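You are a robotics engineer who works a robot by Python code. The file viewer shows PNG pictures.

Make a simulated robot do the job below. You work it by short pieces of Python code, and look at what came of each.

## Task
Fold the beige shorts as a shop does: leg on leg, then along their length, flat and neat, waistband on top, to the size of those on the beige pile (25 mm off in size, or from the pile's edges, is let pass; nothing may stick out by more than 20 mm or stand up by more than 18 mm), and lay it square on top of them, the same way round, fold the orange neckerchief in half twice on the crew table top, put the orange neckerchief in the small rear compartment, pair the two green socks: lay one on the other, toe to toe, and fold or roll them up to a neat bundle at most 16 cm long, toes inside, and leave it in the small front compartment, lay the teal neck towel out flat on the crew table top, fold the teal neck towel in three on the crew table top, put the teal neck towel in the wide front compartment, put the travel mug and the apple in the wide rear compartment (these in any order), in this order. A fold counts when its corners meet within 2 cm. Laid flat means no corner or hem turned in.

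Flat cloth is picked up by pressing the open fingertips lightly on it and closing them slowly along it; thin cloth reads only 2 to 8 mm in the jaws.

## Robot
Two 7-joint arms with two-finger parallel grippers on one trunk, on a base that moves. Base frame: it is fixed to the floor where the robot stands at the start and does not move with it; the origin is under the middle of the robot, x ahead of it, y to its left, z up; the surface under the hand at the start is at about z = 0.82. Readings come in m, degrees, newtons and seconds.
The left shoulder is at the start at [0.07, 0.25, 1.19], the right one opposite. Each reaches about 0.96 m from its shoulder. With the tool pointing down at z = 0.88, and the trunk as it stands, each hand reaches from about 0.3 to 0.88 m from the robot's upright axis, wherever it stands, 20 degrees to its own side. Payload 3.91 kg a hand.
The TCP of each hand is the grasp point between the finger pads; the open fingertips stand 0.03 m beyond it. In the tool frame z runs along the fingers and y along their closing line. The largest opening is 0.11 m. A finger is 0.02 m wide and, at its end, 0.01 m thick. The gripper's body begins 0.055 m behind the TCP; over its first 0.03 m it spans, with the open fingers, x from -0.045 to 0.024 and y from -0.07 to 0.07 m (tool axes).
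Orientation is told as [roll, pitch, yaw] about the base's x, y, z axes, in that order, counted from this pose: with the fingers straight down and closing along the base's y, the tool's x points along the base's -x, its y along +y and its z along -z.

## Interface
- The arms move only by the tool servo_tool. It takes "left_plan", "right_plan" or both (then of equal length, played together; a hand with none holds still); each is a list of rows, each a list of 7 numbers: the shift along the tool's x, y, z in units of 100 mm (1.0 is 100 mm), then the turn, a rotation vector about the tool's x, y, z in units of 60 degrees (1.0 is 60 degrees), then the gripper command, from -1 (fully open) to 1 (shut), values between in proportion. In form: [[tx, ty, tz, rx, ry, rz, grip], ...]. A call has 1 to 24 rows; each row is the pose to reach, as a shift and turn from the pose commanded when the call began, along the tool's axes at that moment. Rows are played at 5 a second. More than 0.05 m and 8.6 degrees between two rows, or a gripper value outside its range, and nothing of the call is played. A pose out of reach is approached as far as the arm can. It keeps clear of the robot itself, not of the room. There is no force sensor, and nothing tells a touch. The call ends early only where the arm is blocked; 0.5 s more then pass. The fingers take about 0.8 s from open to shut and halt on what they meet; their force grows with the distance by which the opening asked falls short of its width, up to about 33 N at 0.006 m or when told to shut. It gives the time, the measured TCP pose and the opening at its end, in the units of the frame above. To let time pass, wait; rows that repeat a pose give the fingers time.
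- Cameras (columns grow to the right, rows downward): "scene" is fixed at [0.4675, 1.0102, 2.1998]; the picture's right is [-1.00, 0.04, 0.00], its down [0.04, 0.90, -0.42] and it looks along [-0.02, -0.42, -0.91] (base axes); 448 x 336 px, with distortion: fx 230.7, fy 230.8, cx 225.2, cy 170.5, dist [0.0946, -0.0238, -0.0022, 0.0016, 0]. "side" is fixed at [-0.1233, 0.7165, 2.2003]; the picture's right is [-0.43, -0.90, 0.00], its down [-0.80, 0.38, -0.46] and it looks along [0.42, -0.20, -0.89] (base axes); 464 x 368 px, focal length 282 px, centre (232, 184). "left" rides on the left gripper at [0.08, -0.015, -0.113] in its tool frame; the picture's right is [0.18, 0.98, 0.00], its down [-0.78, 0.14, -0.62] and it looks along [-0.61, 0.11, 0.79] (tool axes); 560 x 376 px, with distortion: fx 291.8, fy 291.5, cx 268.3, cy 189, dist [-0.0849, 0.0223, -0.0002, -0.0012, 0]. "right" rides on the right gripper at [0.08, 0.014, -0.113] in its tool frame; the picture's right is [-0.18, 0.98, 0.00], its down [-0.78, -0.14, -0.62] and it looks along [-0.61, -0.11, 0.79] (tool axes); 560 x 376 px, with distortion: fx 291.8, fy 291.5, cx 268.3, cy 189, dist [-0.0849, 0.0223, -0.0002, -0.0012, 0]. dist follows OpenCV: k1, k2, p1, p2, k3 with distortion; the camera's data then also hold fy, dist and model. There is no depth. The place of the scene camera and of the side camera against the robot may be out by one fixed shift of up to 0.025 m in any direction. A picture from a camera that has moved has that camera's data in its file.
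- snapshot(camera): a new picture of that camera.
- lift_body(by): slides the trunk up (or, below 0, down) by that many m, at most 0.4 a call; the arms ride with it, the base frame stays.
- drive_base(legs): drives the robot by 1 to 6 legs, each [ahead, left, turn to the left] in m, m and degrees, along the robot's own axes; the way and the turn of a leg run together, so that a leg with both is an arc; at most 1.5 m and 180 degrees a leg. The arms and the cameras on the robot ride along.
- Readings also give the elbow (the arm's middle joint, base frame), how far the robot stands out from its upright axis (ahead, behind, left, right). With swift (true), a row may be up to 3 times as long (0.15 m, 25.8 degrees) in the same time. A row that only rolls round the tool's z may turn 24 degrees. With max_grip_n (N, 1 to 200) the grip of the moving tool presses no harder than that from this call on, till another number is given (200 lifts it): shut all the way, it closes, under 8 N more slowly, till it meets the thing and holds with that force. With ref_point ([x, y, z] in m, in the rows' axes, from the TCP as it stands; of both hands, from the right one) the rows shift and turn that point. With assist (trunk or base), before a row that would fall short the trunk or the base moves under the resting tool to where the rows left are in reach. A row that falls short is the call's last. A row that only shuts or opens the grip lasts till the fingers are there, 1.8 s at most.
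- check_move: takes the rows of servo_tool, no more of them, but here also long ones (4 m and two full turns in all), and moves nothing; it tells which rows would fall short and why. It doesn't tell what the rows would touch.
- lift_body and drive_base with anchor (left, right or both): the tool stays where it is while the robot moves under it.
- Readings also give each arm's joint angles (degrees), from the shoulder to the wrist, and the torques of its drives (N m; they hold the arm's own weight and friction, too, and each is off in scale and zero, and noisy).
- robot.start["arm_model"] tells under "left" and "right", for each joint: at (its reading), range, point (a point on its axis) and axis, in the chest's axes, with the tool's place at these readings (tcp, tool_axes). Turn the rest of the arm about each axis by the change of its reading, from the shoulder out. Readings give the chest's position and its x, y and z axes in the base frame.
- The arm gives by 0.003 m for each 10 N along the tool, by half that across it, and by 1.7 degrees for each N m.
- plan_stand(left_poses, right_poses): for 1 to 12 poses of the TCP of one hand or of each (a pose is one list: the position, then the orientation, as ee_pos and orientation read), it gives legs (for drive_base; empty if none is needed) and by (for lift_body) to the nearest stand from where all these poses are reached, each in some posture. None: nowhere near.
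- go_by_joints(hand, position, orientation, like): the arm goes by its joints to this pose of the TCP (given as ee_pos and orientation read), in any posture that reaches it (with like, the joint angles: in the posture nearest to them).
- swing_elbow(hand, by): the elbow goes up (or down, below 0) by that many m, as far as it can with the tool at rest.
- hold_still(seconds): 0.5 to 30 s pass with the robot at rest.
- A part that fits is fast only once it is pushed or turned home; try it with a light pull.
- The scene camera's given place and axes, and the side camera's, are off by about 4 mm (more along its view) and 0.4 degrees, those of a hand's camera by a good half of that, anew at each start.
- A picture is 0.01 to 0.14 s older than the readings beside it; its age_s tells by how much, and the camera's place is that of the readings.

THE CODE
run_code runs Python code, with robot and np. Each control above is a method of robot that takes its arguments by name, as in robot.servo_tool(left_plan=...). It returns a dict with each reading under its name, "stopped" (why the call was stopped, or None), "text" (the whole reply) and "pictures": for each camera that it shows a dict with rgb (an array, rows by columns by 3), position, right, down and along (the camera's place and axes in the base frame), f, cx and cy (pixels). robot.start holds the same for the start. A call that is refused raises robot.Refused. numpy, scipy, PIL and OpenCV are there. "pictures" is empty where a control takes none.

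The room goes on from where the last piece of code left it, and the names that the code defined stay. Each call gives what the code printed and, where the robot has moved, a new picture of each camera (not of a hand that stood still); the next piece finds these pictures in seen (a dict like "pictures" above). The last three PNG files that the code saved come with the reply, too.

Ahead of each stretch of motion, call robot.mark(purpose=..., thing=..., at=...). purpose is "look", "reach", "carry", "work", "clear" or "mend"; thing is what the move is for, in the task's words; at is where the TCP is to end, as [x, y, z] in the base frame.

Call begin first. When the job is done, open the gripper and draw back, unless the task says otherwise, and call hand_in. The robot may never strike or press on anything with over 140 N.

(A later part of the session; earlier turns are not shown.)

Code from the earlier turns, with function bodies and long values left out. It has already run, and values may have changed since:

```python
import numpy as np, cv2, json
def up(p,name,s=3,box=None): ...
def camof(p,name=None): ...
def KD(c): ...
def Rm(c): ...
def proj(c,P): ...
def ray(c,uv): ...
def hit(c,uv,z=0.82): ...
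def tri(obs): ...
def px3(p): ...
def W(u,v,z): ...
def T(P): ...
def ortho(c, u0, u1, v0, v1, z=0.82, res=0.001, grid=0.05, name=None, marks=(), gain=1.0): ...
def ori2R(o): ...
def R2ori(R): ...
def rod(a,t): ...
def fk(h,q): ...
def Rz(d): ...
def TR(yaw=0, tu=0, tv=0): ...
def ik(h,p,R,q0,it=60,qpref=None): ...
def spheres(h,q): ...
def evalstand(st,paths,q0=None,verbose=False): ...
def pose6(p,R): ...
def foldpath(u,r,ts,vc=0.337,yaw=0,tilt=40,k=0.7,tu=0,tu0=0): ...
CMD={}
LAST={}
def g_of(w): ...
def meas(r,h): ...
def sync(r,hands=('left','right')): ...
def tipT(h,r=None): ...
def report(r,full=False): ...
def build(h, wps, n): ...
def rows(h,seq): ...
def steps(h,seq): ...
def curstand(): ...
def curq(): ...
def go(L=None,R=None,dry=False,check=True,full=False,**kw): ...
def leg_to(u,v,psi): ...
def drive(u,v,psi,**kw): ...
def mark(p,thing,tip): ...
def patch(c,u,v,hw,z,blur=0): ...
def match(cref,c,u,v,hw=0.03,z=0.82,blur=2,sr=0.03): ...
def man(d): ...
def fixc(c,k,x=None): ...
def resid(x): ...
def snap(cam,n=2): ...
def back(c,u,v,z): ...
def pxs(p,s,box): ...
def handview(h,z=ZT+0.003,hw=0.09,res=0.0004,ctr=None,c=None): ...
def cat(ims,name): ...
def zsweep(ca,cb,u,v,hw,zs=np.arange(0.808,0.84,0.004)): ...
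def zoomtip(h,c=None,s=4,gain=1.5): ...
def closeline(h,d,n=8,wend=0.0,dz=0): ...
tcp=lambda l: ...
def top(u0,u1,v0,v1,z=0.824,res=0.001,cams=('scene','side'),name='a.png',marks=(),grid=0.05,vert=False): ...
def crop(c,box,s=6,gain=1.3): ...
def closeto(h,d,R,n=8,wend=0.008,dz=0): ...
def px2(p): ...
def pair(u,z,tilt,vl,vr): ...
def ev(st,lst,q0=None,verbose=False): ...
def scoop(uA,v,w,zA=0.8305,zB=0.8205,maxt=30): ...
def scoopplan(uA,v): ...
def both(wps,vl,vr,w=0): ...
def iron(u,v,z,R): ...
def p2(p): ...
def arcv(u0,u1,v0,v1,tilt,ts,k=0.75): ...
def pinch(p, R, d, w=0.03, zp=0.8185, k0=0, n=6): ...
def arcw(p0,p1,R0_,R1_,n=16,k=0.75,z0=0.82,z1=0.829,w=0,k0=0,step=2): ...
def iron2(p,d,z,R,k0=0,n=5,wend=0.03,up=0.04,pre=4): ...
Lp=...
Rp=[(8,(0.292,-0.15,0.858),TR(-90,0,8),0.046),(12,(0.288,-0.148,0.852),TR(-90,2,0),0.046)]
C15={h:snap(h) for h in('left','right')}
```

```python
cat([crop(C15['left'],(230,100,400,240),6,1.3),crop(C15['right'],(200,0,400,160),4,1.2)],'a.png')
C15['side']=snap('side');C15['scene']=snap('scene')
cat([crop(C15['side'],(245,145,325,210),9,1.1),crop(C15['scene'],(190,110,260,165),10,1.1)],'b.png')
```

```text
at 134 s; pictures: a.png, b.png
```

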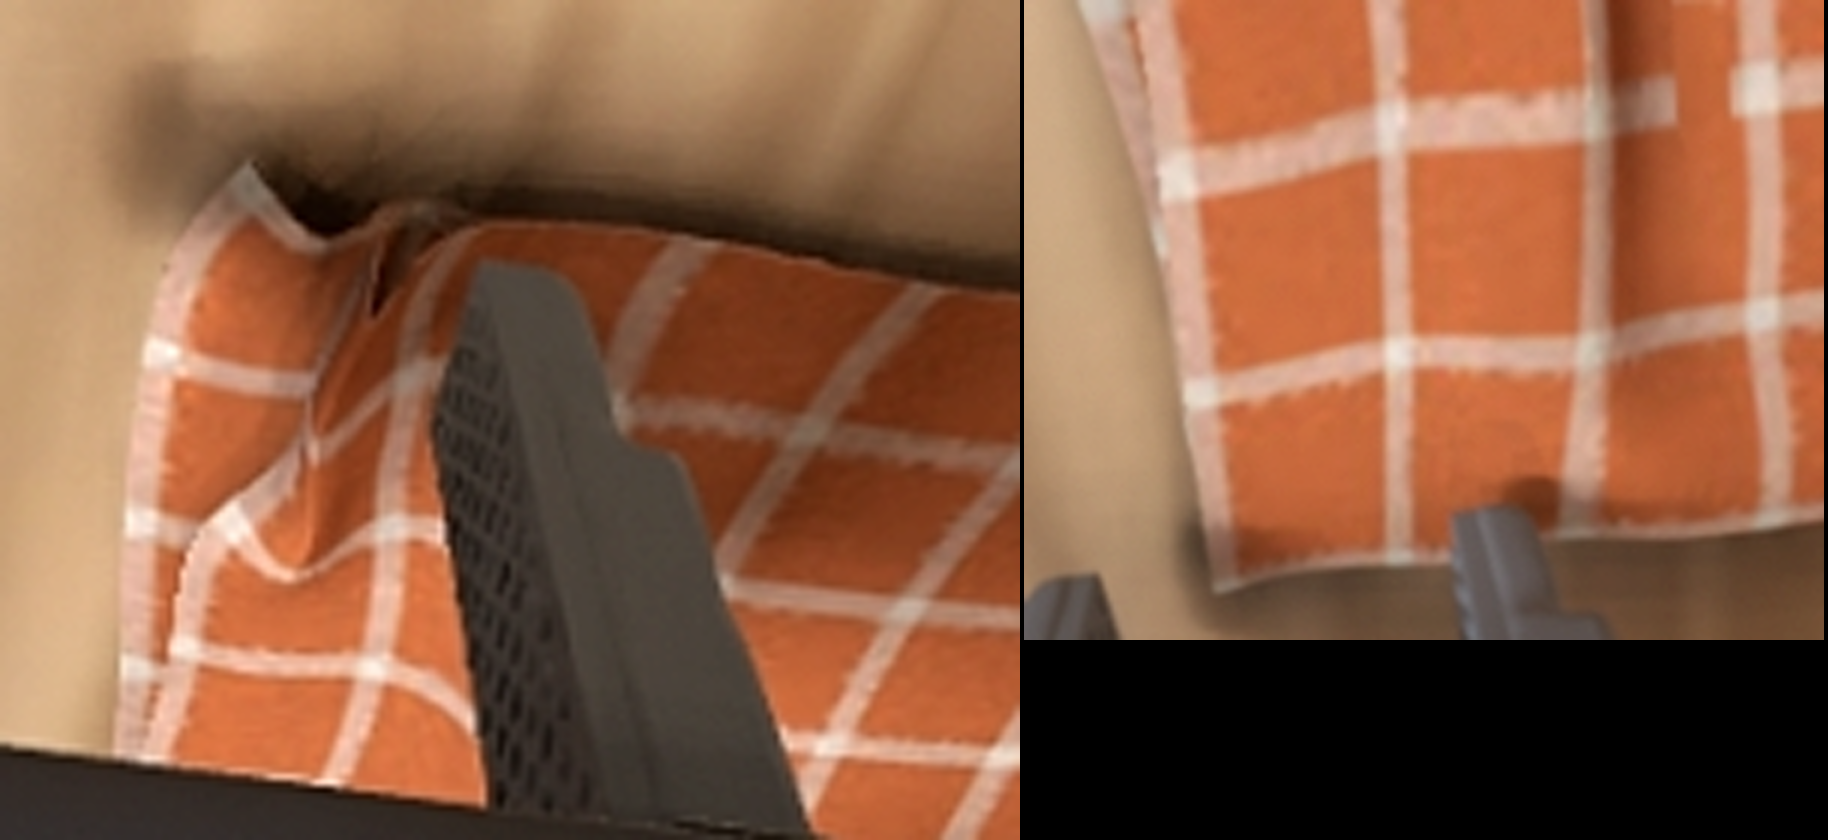

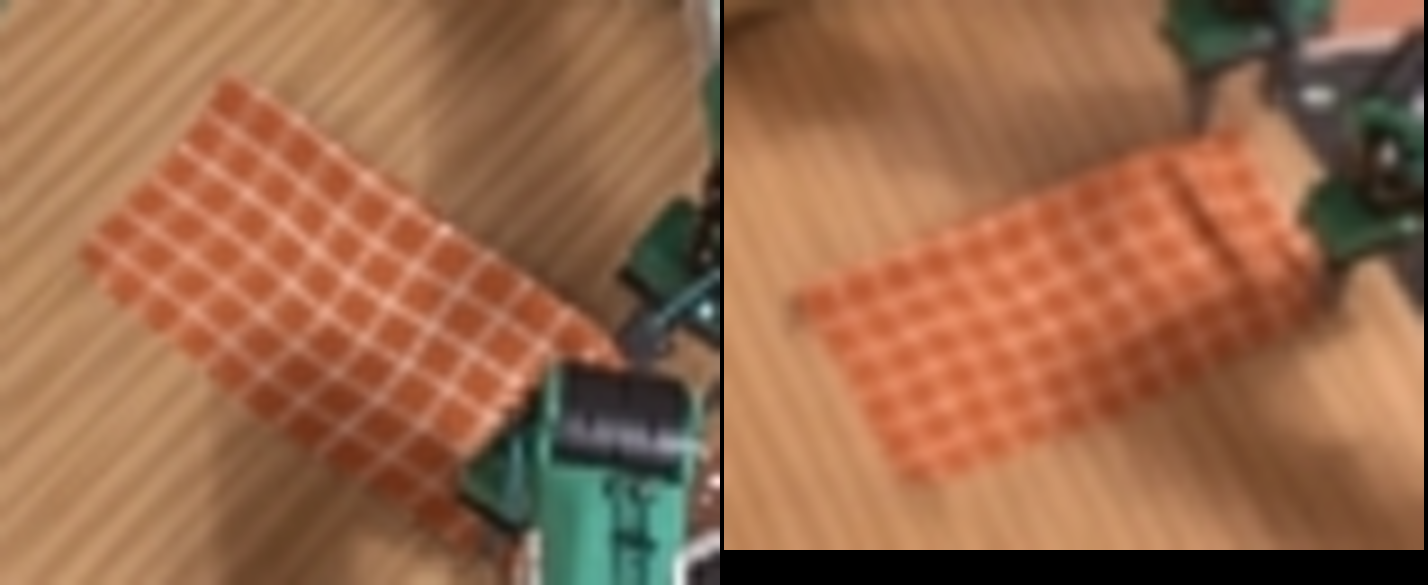

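```python
sync(LAST);CMD['left'][2]=CMD['right'][2]=0.046
def scoop2(A,d,yaw,w0,dz,wend=0.008,press=0.0025,n=7,k0=0,zt=0.8198,maxt=12,kd=(3,5)):
    # A: where the inner finger pins the cloth; d: direction to the outer finger, which stands dz lower on the table
    A=np.array(A,float);d=np.array(d,float)/np.linalg.norm(d)
    def st(w):
        t=min(np.degrees(np.arcsin(min(1,dz/w))),maxt);a=np.radians(t);c=A+d*w/2*np.cos(a)
        return np.array([c[0],c[1],zt+dz-w/2*np.sin(a)-press]),TR(yaw,-t*d[0],-t*d[1]),w
    p,R,w=st(w0);o=[(k0+kd[0],p+[0,0,0.009],R,w),(k0+kd[1],p,R,w)];k=k0+kd[1]
    for i,w in enumerate(np.linspace(w0,wend,n+1)[1:]): o.append((k+1+i,)+st(w))
    return o+[(k+n+1,None,None,0),(k+n+2,None,None,0)]
mark('mend','orange neckerchief',(0.31,-0.143,0.82))
r=go(None,scoop2((0.313,-0.143),(-1,0),-90,0.046,0.002),full=True)
cat([zoomtip('right',None,4,1.3)],'b.png')
```

```text
t=142.0 stopped=None stand u-0.036 v-0.266 psi21.2 chest z1.210
  left tip [0.2742 0.0209 0.8591] err mm [-0.5 -0.1  0. ] deg 0.1 w 0.0454 q [70, 49, -92, 130, 71, -81, -29] tq [15.57, 3.55, 8.16, 2.96, 0.1, 0.0, 0.04]
  right tip [ 0.3039 -0.1429  0.8221] err mm [-4.8  0.   3.7] deg 0.9 w 0.0052 q [74, 15, -107, 124, -123, 90, 44] tq [19.88, 3.05, 6.05, -1.14, -1.86, 1.06, 0.04]
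at 142 s; pictures: scene, right, side, b.png
```

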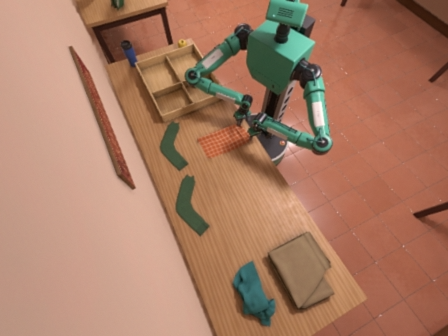

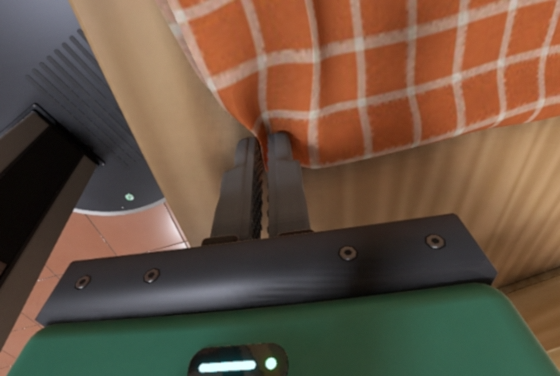

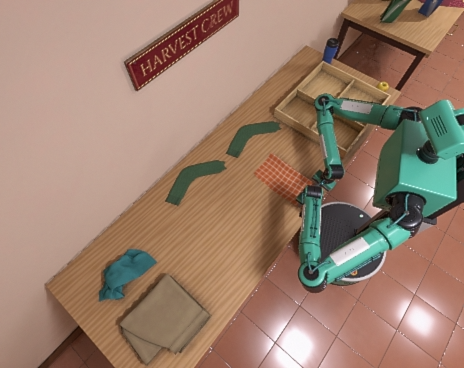

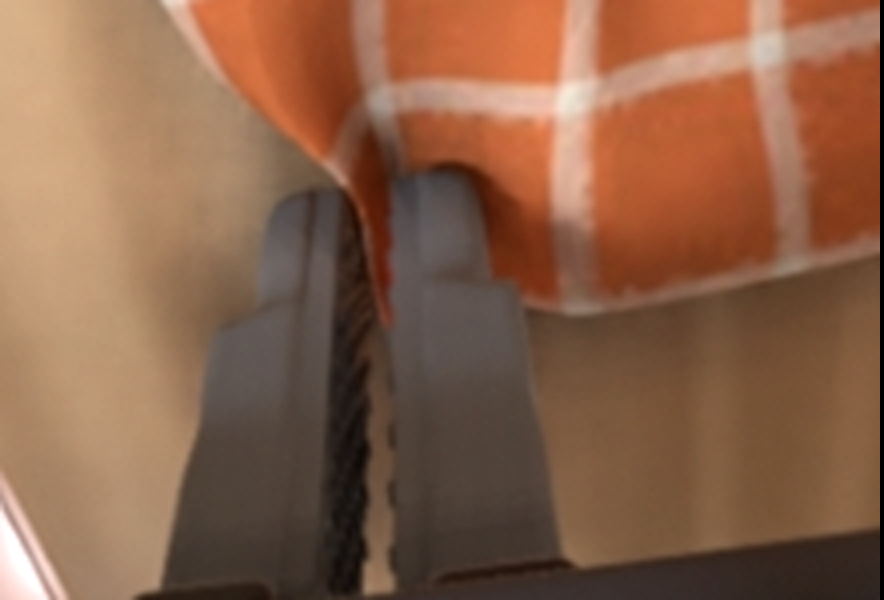

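```python
Lp=[(3,(0.28,0.015,0.86),TR(-90,1,-3),0.05),(7,(0.287,-0.006,0.856),TR(-90,2,0),0.05)]
Rp=[(2,(0.306,-0.143,0.824),TR(-90,8,7),0),(6,(0.306,-0.143,0.828),TR(-90,3,20),0),(7,None,None,0)]
go(Lp,Rp,dry=True)
r=go(Lp,Rp)
c=snap('left')
cat([handview('left',z=0.822,ctr=(0.31,-0.02),c=c,res=0.0003,hw=0.08),crop(c,(200,60,370,200),4,1.3)],'b.png')
```

```text
steps {'left': [0.007, 0.973], 'right': [0.004, 4.55]} n 7
model err,arm gap,chest gap,margin [0.0, 0.027, 0.13, 13.0]
every row is in reach
t=143.8 stopped=None stand u-0.036 v-0.266 psi21.2 chest z1.211
  left tip [ 0.2869 -0.0041  0.8556] err mm [-0.1  1.9 -0.4] deg 0.1 w 0.0497 q [71, 42, -95, 130, 66, -86, -21] tq 
  right tip [ 0.306  -0.1435  0.8266] err mm [-0.  -0.3 -1.4] deg 0.4 w 0.005 q [70, 30, -105, 131, -135, 70, 40] tq
at 144 s; pictures: scene, right, left, side, b.png
```

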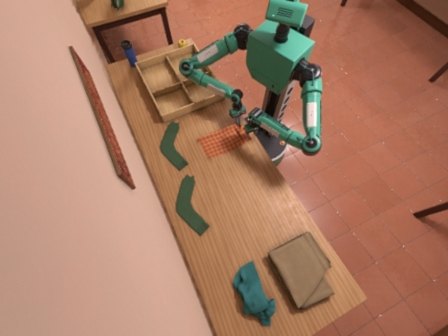

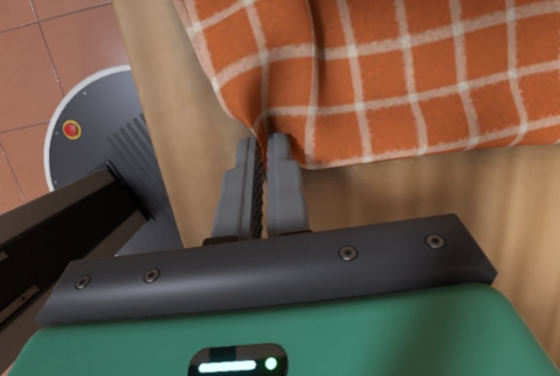

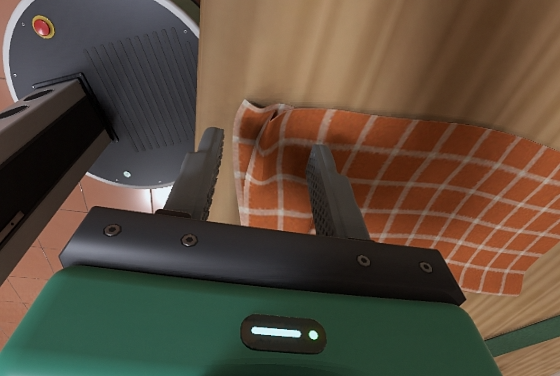

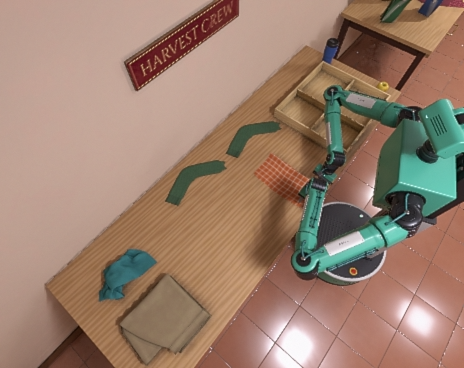

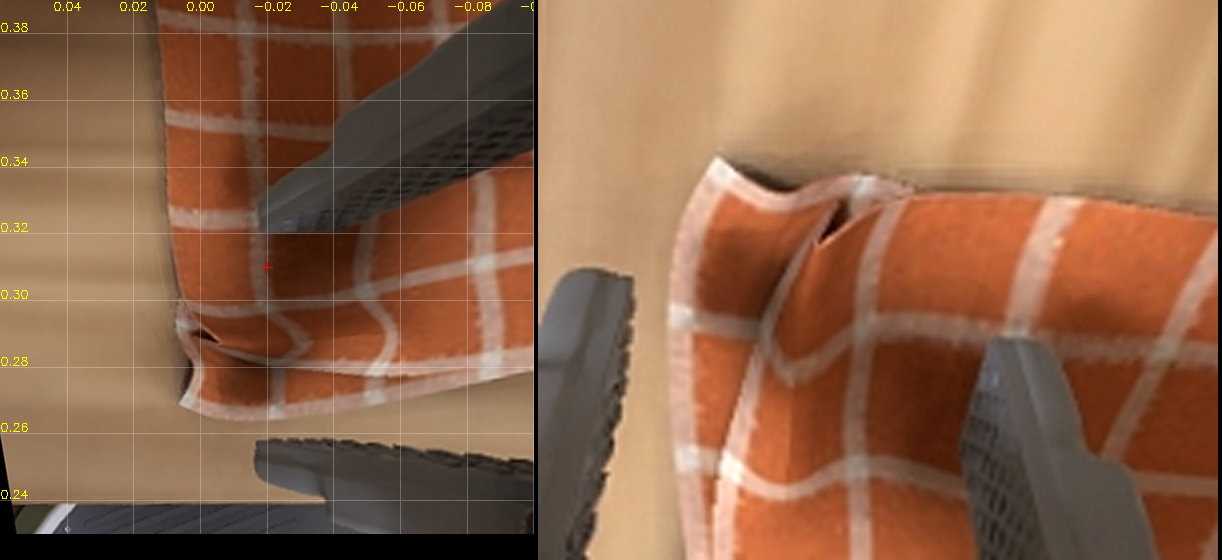

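```python
sync(LAST,['left']);CMD['left'][2]=0.05
r=go(scoop2((0.309,-0.008),(-1,0),-90,0.05,0.002,press=0.002),None,full=True)
cat([zoomtip('left',None,4,1.3)],'b.png')
```

```text
t=151.5 stopped=None stand u-0.036 v-0.266 psi21.2 chest z1.212
  left tip [ 0.3027 -0.0099  0.8228] err mm [-2.2 -1.9  3.9] deg 0.4 w 0.008 q [66, 42, -97, 130, 51, -81, -18] tq [15.42, 2.34, 6.83, -0.44, -1.41, 0.73, 0.01]
  right tip [ 0.3038 -0.1438  0.8277] err mm [-2.3 -0.6 -0.3] deg 0.4 w 0.005 q [70, 30, -105, 131, -135, 70, 40] tq [17.74, 0.71, 7.38, 4.87, -0.33, -0.26, 0.01]
at 152 s; pictures: scene, left, side, b.png
```

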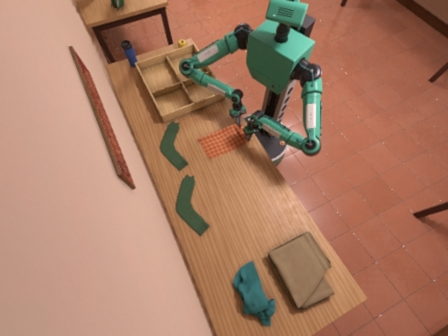

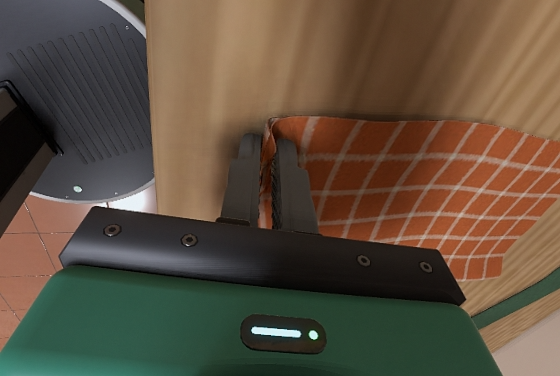

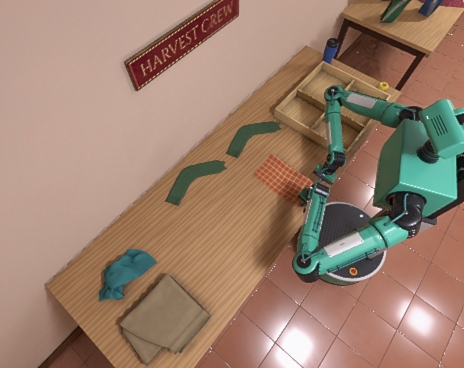

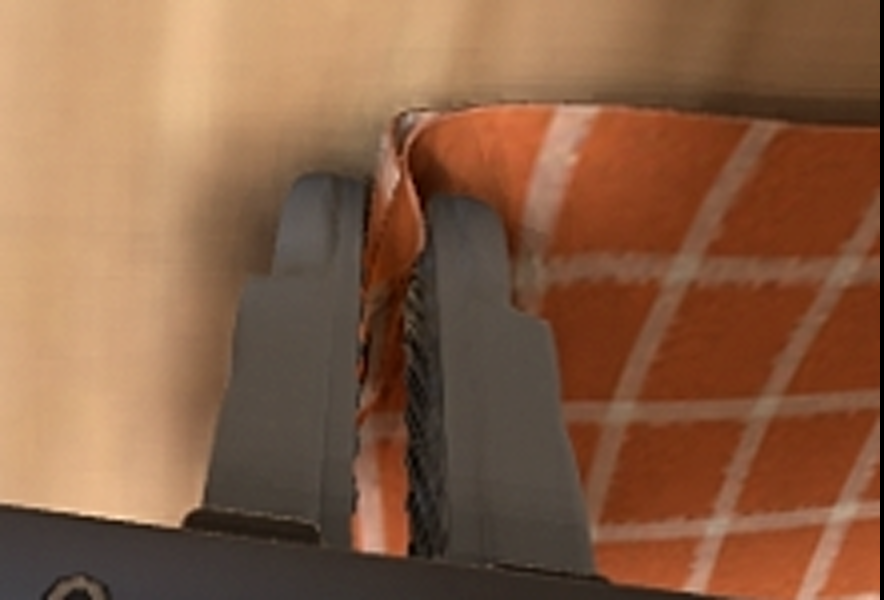

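```python
CMD['left'][2]=CMD['right'][2]=0
mark('work','orange neckerchief',(0.575,-0.01,0.833))
Lp=arcw(tipT('left'),(0.575,-0.010),CMD['left'][1],TR(-90,-25,-4),n=18,z1=0.834);Rp=arcw(tipT('right'),(0.583,-0.147),CMD['right'][1],TR(-90,-25,16),n=18,z0=0.826,z1=0.836)
go(Lp,Rp,dry=True)
r=go(Lp,Rp)
top(0.3,0.72,-0.3,0.1,z=0.824)
C14={h:snap(h) for h in('left','right')}
cat([handview('left',z=0.823,ctr=(0.56,-0.03),c=C14['left'],res=0.0004,hw=0.12),handview('right',z=0.823,ctr=(0.56,-0.14),c=C14['right'],res=0.0004,hw=0.12)],'b.png')
```

```text
steps {'left': [0.028, 3.268], 'right': [0.028, 2.472]} n 18
model err,arm gap,chest gap,margin [0.0, 0.035, 0.132, 12.0]
every row is in reach
t=156.3 stopped=None stand u-0.036 v-0.266 psi21.2 chest z1.211
  left tip [ 0.5754 -0.0117  0.8334] err mm [ 0.4 -1.6 -0.6] deg 0.2 w 0.0024 q [75, -2, -88, 37, 91, -102, -71] tq 
  right tip [ 0.5811 -0.1493  0.8355] err mm [-1.9 -2.4 -0.5] deg 0.1 w 0.0046 q [73, 31, -90, 75, -72, 75, -31] tq
at 156 s; pictures: scene, right, left, side, a.png, b.png
```

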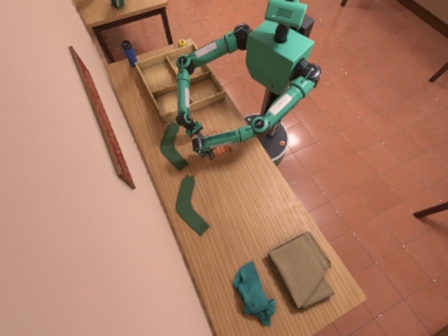

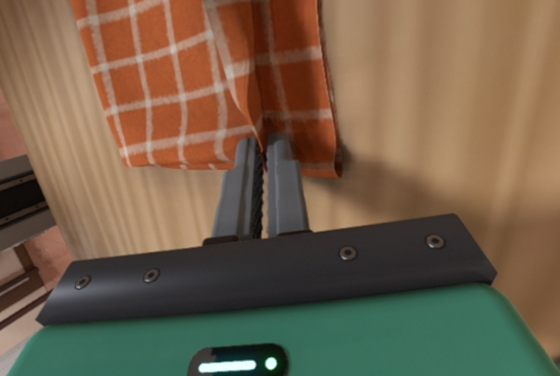

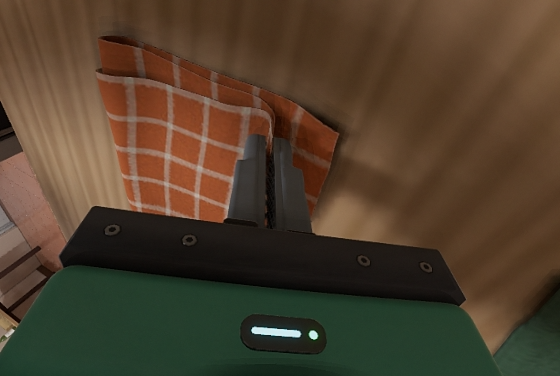

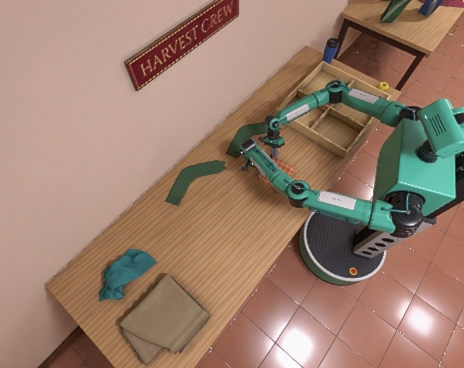

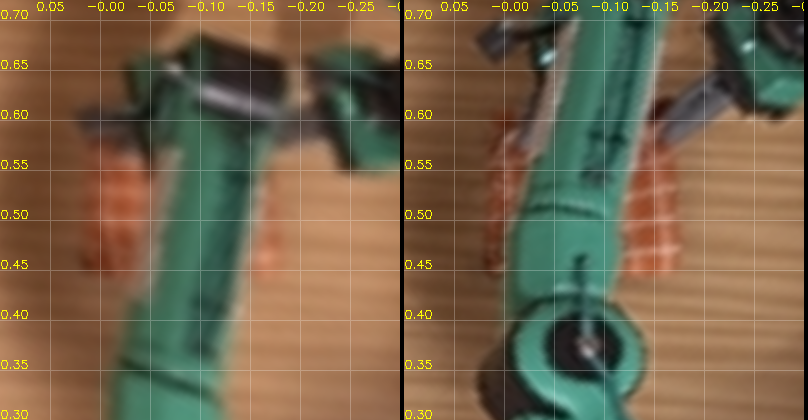

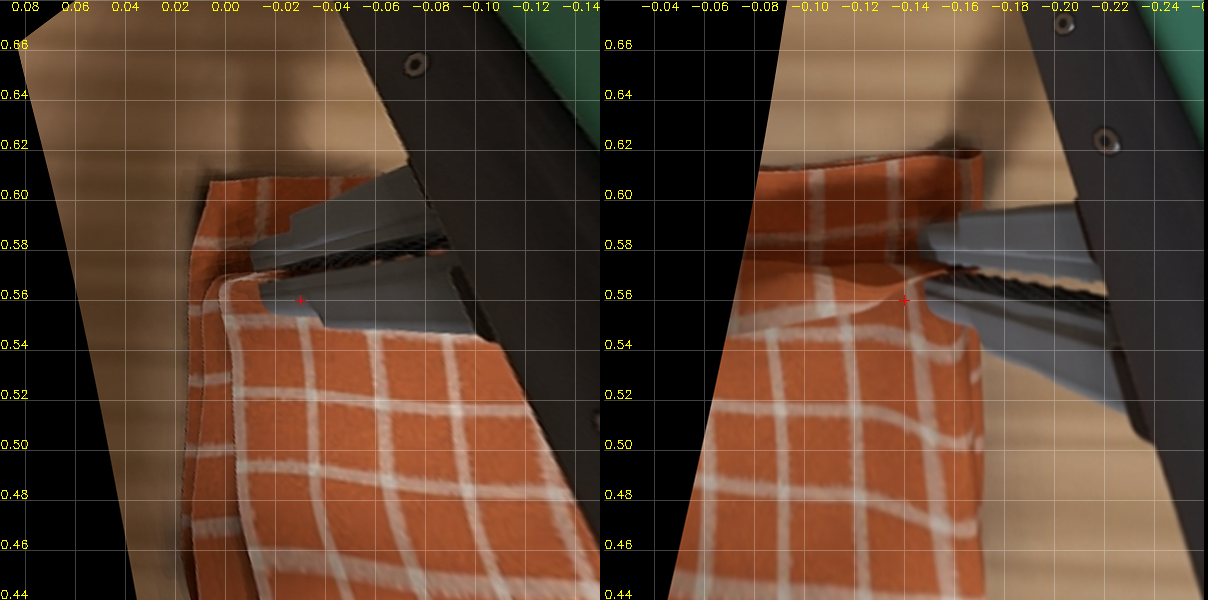

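```python
sync(LAST);CMD['left'][2]=CMD['right'][2]=0
mark('clear','orange neckerchief',(0.63,-0.01,0.87))
Lp=[(2,(0.568,-0.010,0.835),None,0.008),(6,(0.584,-0.010,0.841),TR(-90,-16,-4),0.046),(10,(0.612,-0.009,0.834),TR(-90,0,-4),None),(12,(0.630,-0.009,0.831),None,None),(16,(0.625,-0.005,0.87),None,None)]
Rp=[(2,(0.578,-0.149,0.837),None,0.008),(6,(0.594,-0.149,0.843),TR(-90,-16,16),0.046),(10,(0.622,-0.152,0.837),TR(-90,0,14),None),(12,(0.640,-0.154,0.834),None,None),(16,(0.635,-0.158,0.87),None,None)]
r=go(Lp,Rp)
top(0.3,0.72,-0.3,0.1,z=0.824)
C14={h:snap(h) for h in('left','right')}
cat([handview('left',z=0.824,ctr=(0.56,-0.03),c=C14['left'],res=0.0004,hw=0.12),handview('right',z=0.824,ctr=(0.56,-0.14),c=C14['right'],res=0.0004,hw=0.12)],'b.png')
```

```text
t=160.1 stopped=None stand u-0.036 v-0.266 psi21.2 chest z1.211
  left tip [ 0.6235 -0.0043  0.8721] err mm [-1.5  0.7  2.1] deg 0.4 w 0.0465 q [79, 9, -88, 59, 84, -83, -61] tq 
  right tip [ 0.636  -0.1547  0.8698] err mm [ 1.2  3.5 -0.1] deg 0.6 w 0.0465 q [82, 35, -96, 86, -92, 66, -18] tq
at 160 s; pictures: scene, right, left, side, a.png, b.png
```

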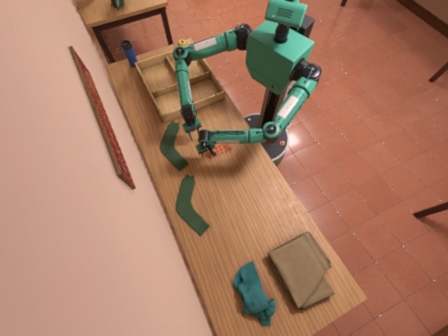

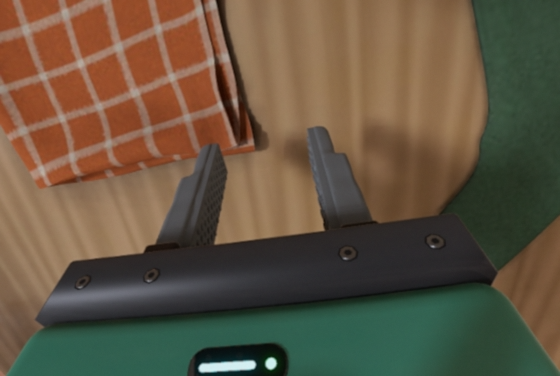

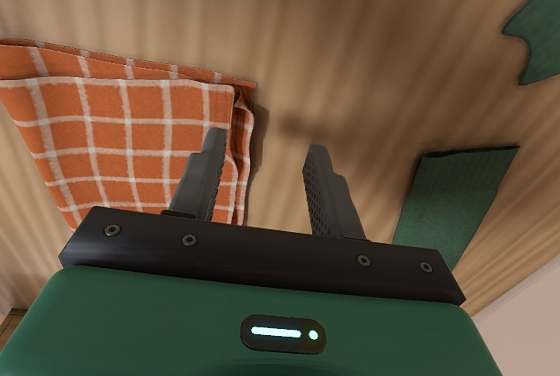

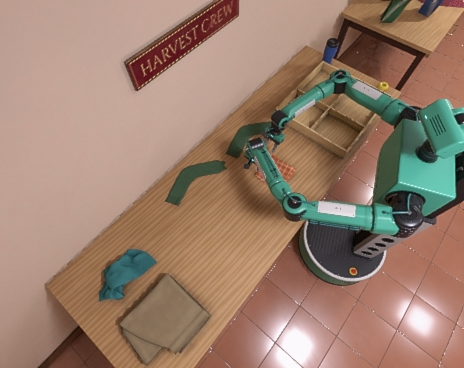

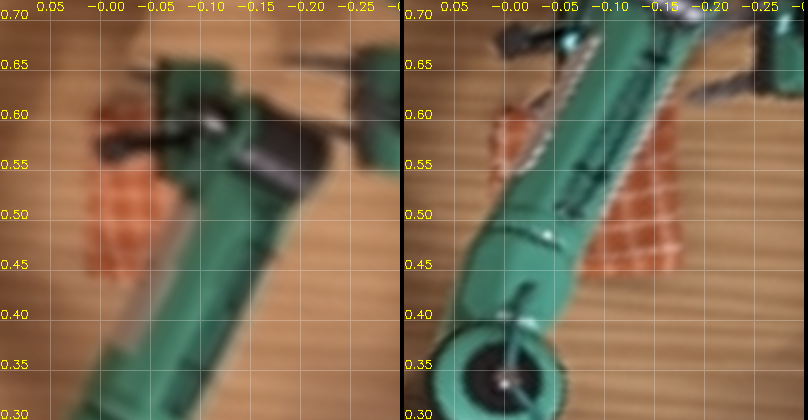

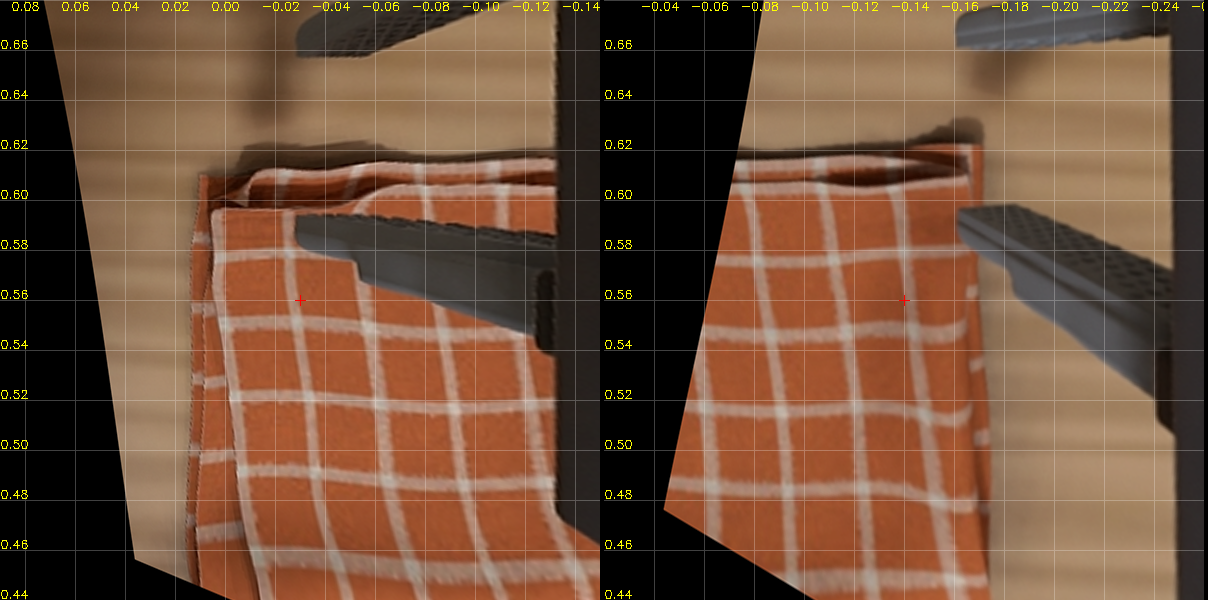

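```python
cat([crop(C14['left'],(190,60,280,200),8,1.4),crop(C14['right'],(190,60,280,200),8,1.3)],'a.png')
```

```text
at 160 s; pictures: a.png
```

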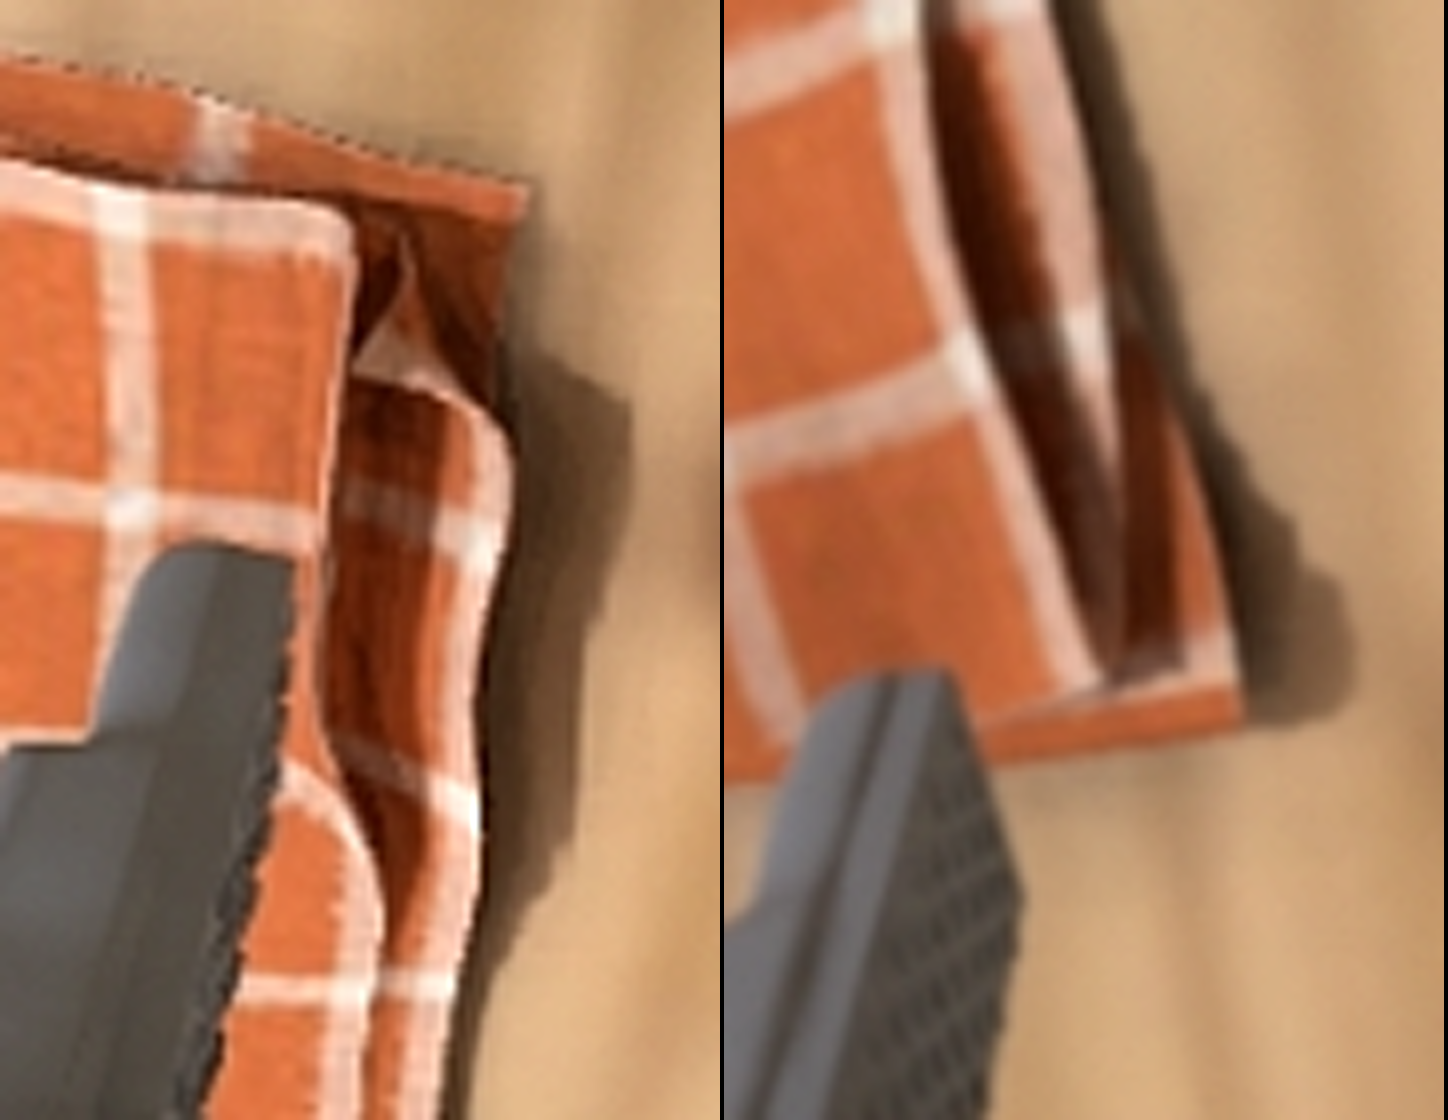

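```python
sync(LAST);CMD['left'][2]=CMD['right'][2]=0.046
mark('work','orange neckerchief',(0.598,-0.007,0.823))
r=go(iron2((0.581,-0.007),(1,0),0.8228,TR(-90,2.5),wend=0.03,up=0.04),None)
c=snap('left')
cat([handview('left',z=0.824,ctr=(0.58,-0.03),c=c,res=0.0003,hw=0.08),crop(c,(220,60,340,200),5,1.4)],'b.png')
```

```text
t=164.2 stopped=None stand u-0.036 v-0.266 psi21.2 chest z1.211
  left tip [ 0.5954 -0.0067  0.8615] err mm [-0.6  0.3 -1.3] deg 0.4 w 0.0297 q [78, 13, -90, 70, 78, -81, -52] tq 
  right tip [ 0.6359 -0.1547  0.8696] err mm [-0.1  0.  -0.2] deg 0.0 w 0.0465 q [82, 34, -96, 86, -92, 66, -18] tq
at 164 s; pictures: scene, left, side, b.png
```

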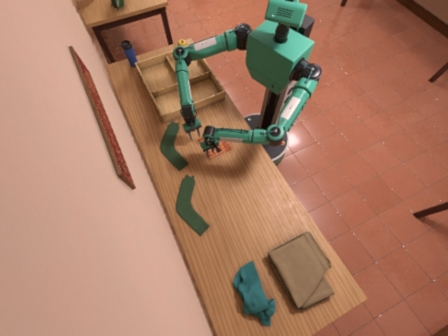

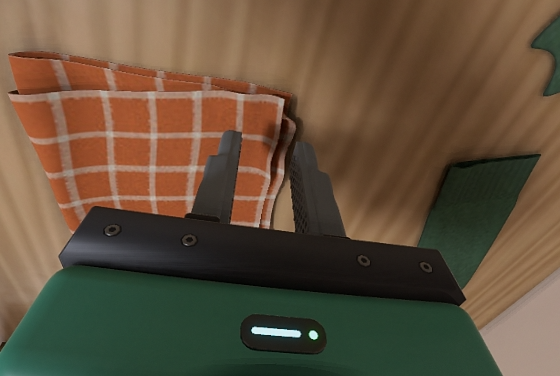

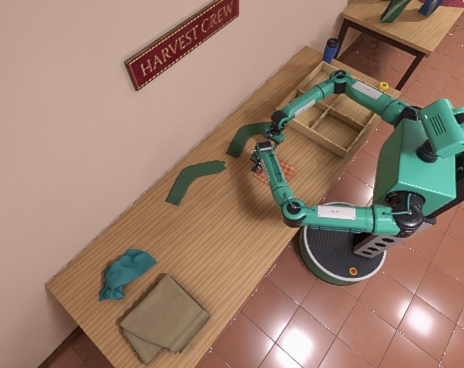

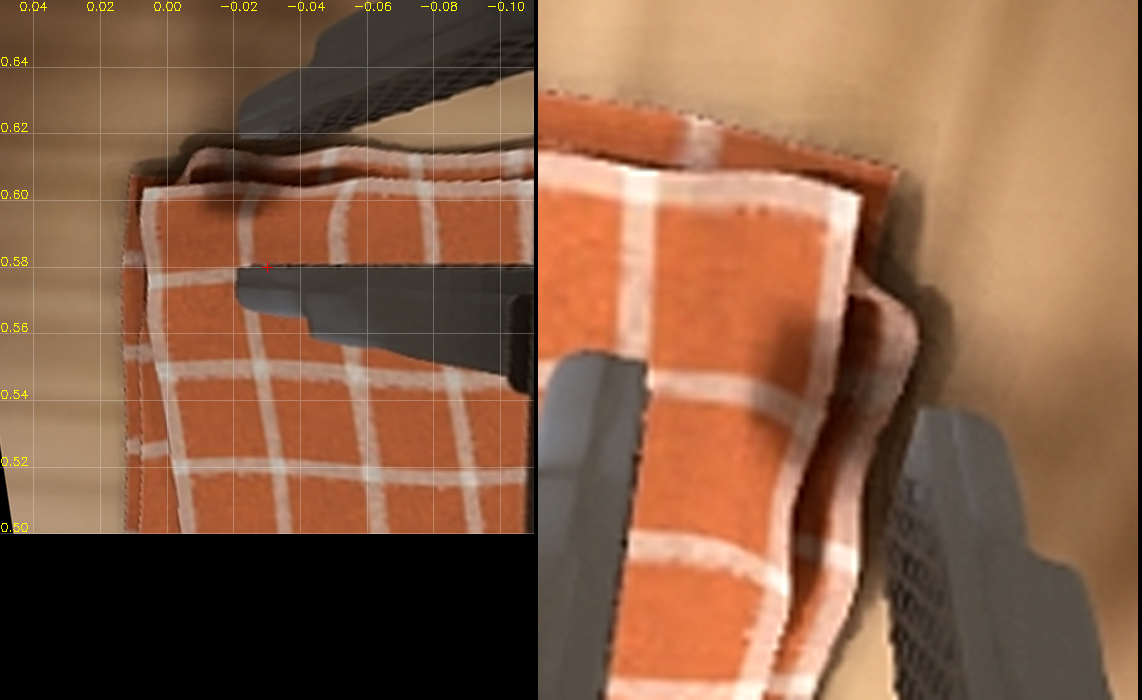

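```python
sync(LAST);CMD['left'][2]=0.03;CMD['right'][2]=0.046
mark('mend','orange neckerchief',(0.616,-0.04,0.825))
Lp=[(3,(0.598,-0.008,0.863),TR(-100),0.025),(16,(0.618,-0.04,0.856),TR(-180),0.0)]
Rp=[(5,(0.56,-0.21,0.875),TR(-90,0,10),0.046),(10,(0.46,-0.22,0.875),TR(-90,0,0),0.046)]
go(Lp,Rp,dry=True)
r=go(Lp,Rp)
c=snap('left')
cat([handview('left',z=0.824,ctr=(0.59,-0.03),c=c,res=0.0003,hw=0.08),crop(c,(170,70,320,190),6,1.4)],'b.png')
```

```text
steps {'left': [0.004, 7.342], 'right': [0.024, 2.453]} n 16
model err,arm gap,chest gap,margin [0.0, 0.043, 0.263, 25.0]
every row is in reach
t=167.8 stopped=None stand u-0.036 v-0.266 psi21.2 chest z1.212
  left tip [ 0.6207 -0.0412  0.8566] err mm [ 2.7 -1.3  0.6] deg 0.2 w 0.0 q [79, 5, -93, 60, 82, -81, -146] tq 
  right tip [ 0.4603 -0.221   0.8751] err mm [ 0.  -1.1  0.1] deg 0.5 w 0.0465 q [85, 39, -102, 118, -102, 78, 11] tq
at 168 s; pictures: scene, right, left, side, b.png
```

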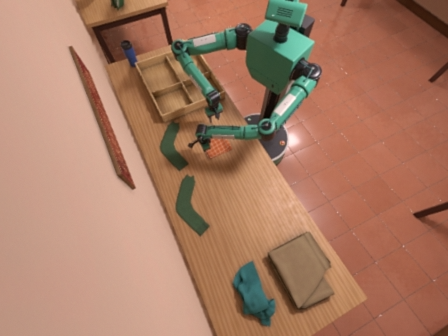

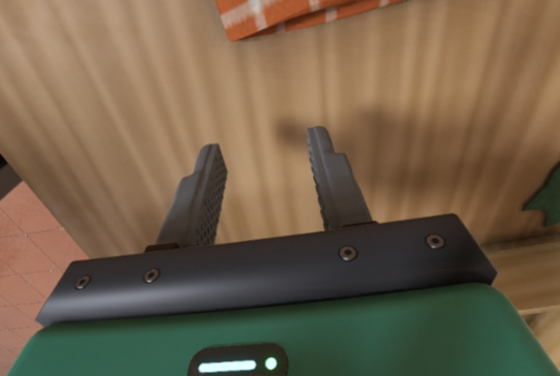

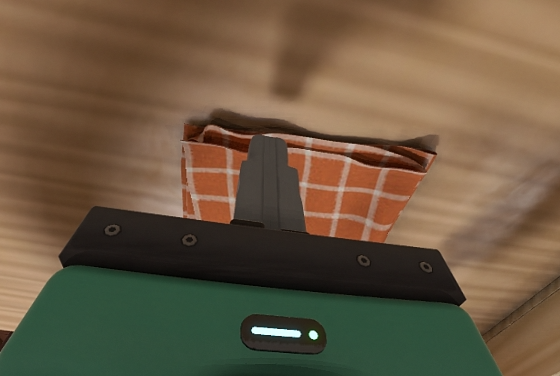

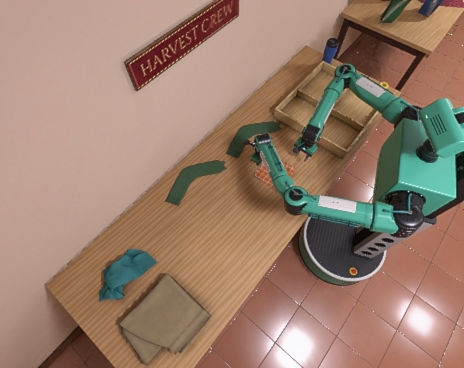

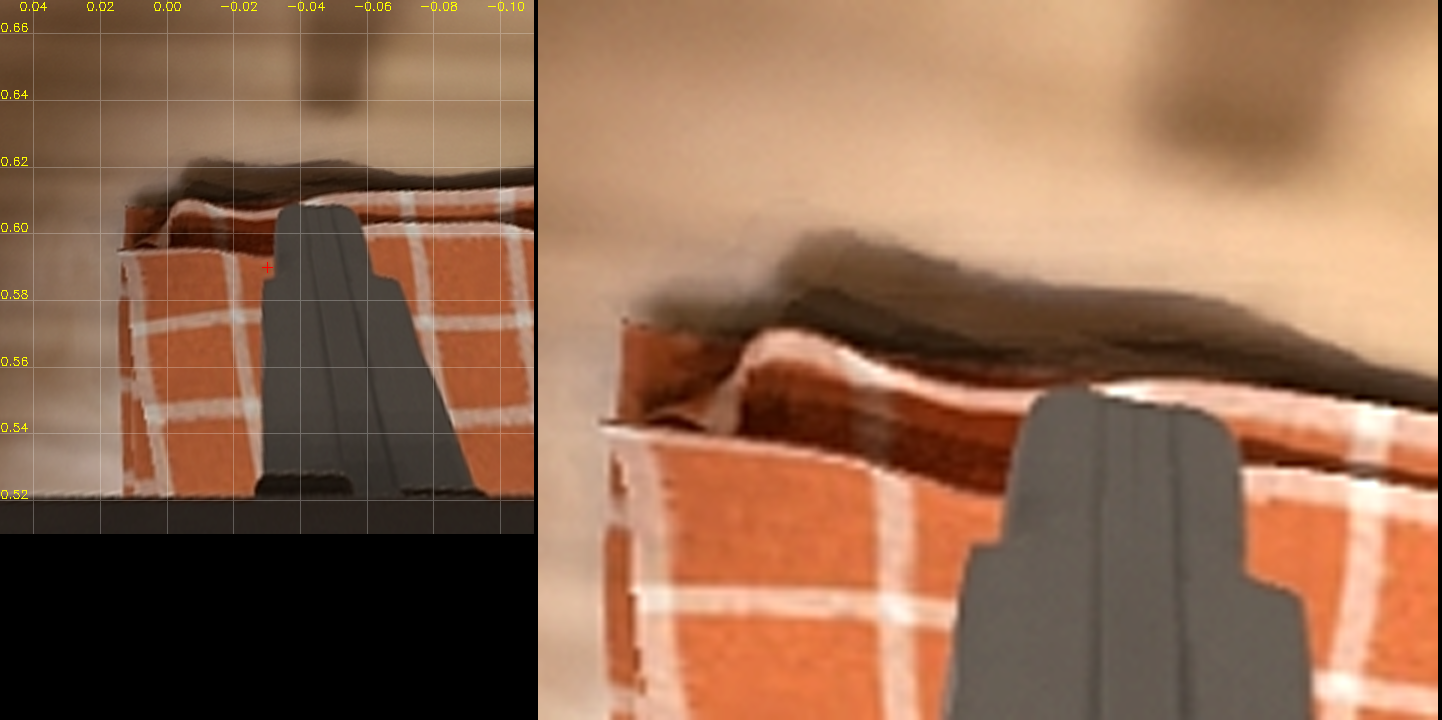

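```python
sync(LAST);CMD['left'][2]=0.0;CMD['right'][2]=0.046
r=go(iron2((0.6145,-0.037),(0,1),0.8218,TR(-180,0,2.5),wend=0.042,up=0.035,pre=2,n=6),None)
c=snap('left')
cat([handview('left',z=0.824,ctr=(0.59,-0.03),c=c,res=0.0003,hw=0.08),crop(c,(190,70,340,190),6,1.4)],'b.png')
```

```text
t=172.1 stopped=None stand u-0.036 v-0.266 psi21.2 chest z1.207
  left tip [ 0.6142 -0.0154  0.8551] err mm [-0.4  0.5 -1.7] deg 0.2 w 0.0415 q [81, 7, -95, 62, 82, -81, -145] tq 
  right tip [ 0.4602 -0.2209  0.8752] err mm [-0.1  0.   0.1] deg 0.0 w 0.0465 q [86, 39, -103, 118, -101, 78, 11] tq
at 172 s; pictures: scene, left, side, b.png
```

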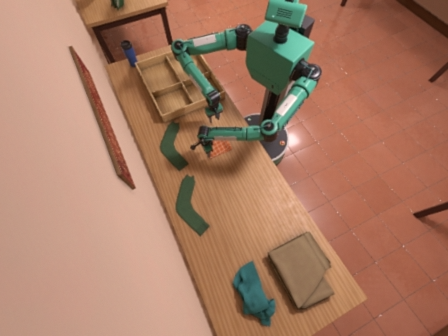

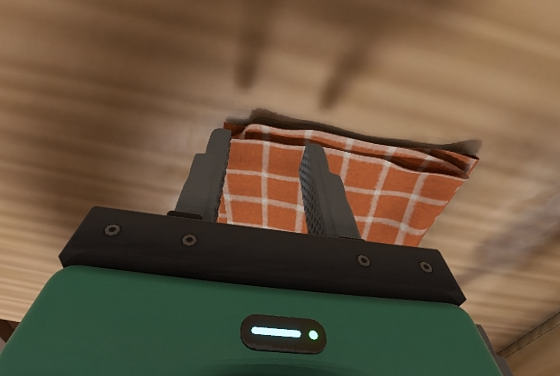

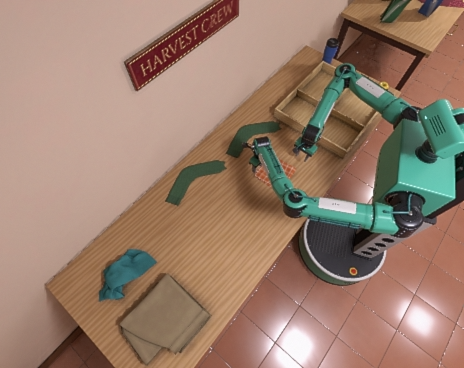

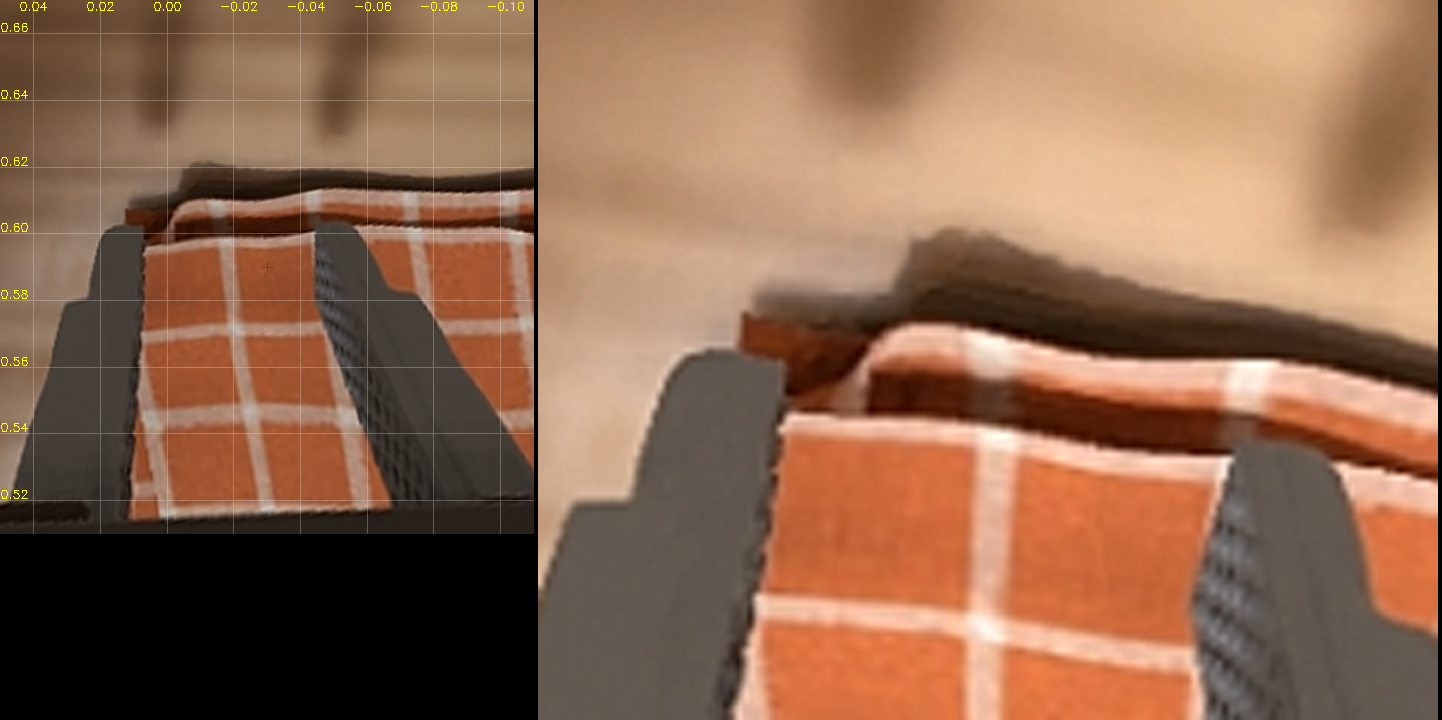

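```python
sync(LAST);CMD['left'][2]=0.042;CMD['right'][2]=0.046
mark('reach','orange neckerchief',(0.46,-0.082,0.825))
Lp=[(6,(0.58,0.10,0.90),TR(-150),0.05),(14,(0.47,0.24,0.93),TR(-95),0.05)]
Rp=[(5,(0.46,-0.21,0.875),None,None),(14,(0.457,-0.082,0.86),TR(-90,6),0.04)]
go(Lp,Rp,dry=True)
r=go(Lp,Rp)
c=snap('right')
cat([handview('right',z=0.826,ctr=(0.50,-0.08),c=c,res=0.0004,hw=0.13)]+[ortho(snap(k),0.37,0.66,-0.22,0.06,z=0.826,res=0.0006,grid=0.02) for k in('scene','side')],'b.png')
```

```text
steps {'left': [0.027, 8.165], 'right': [0.018, 0.844]} n 14
model err,arm gap,chest gap,margin [0.0, 0.112, 0.262, 27.0]
every row is in reach
t=176.0 stopped=None stand u-0.036 v-0.266 psi21.2 chest z1.208
  left tip [0.4698 0.2402 0.9302] err mm [-0.2  0.1  0.2] deg 0.1 w 0.0497 q [84, 46, -90, 88, 86, -86, -74] tq 
  right tip [ 0.4568 -0.0818  0.8597] err mm [-0.1  0.3 -0.3] deg 0.3 w 0.0393 q [84, 18, -102, 102, -105, 80, 18] tq
at 176 s; pictures: scene, right, left, side, b.png
```

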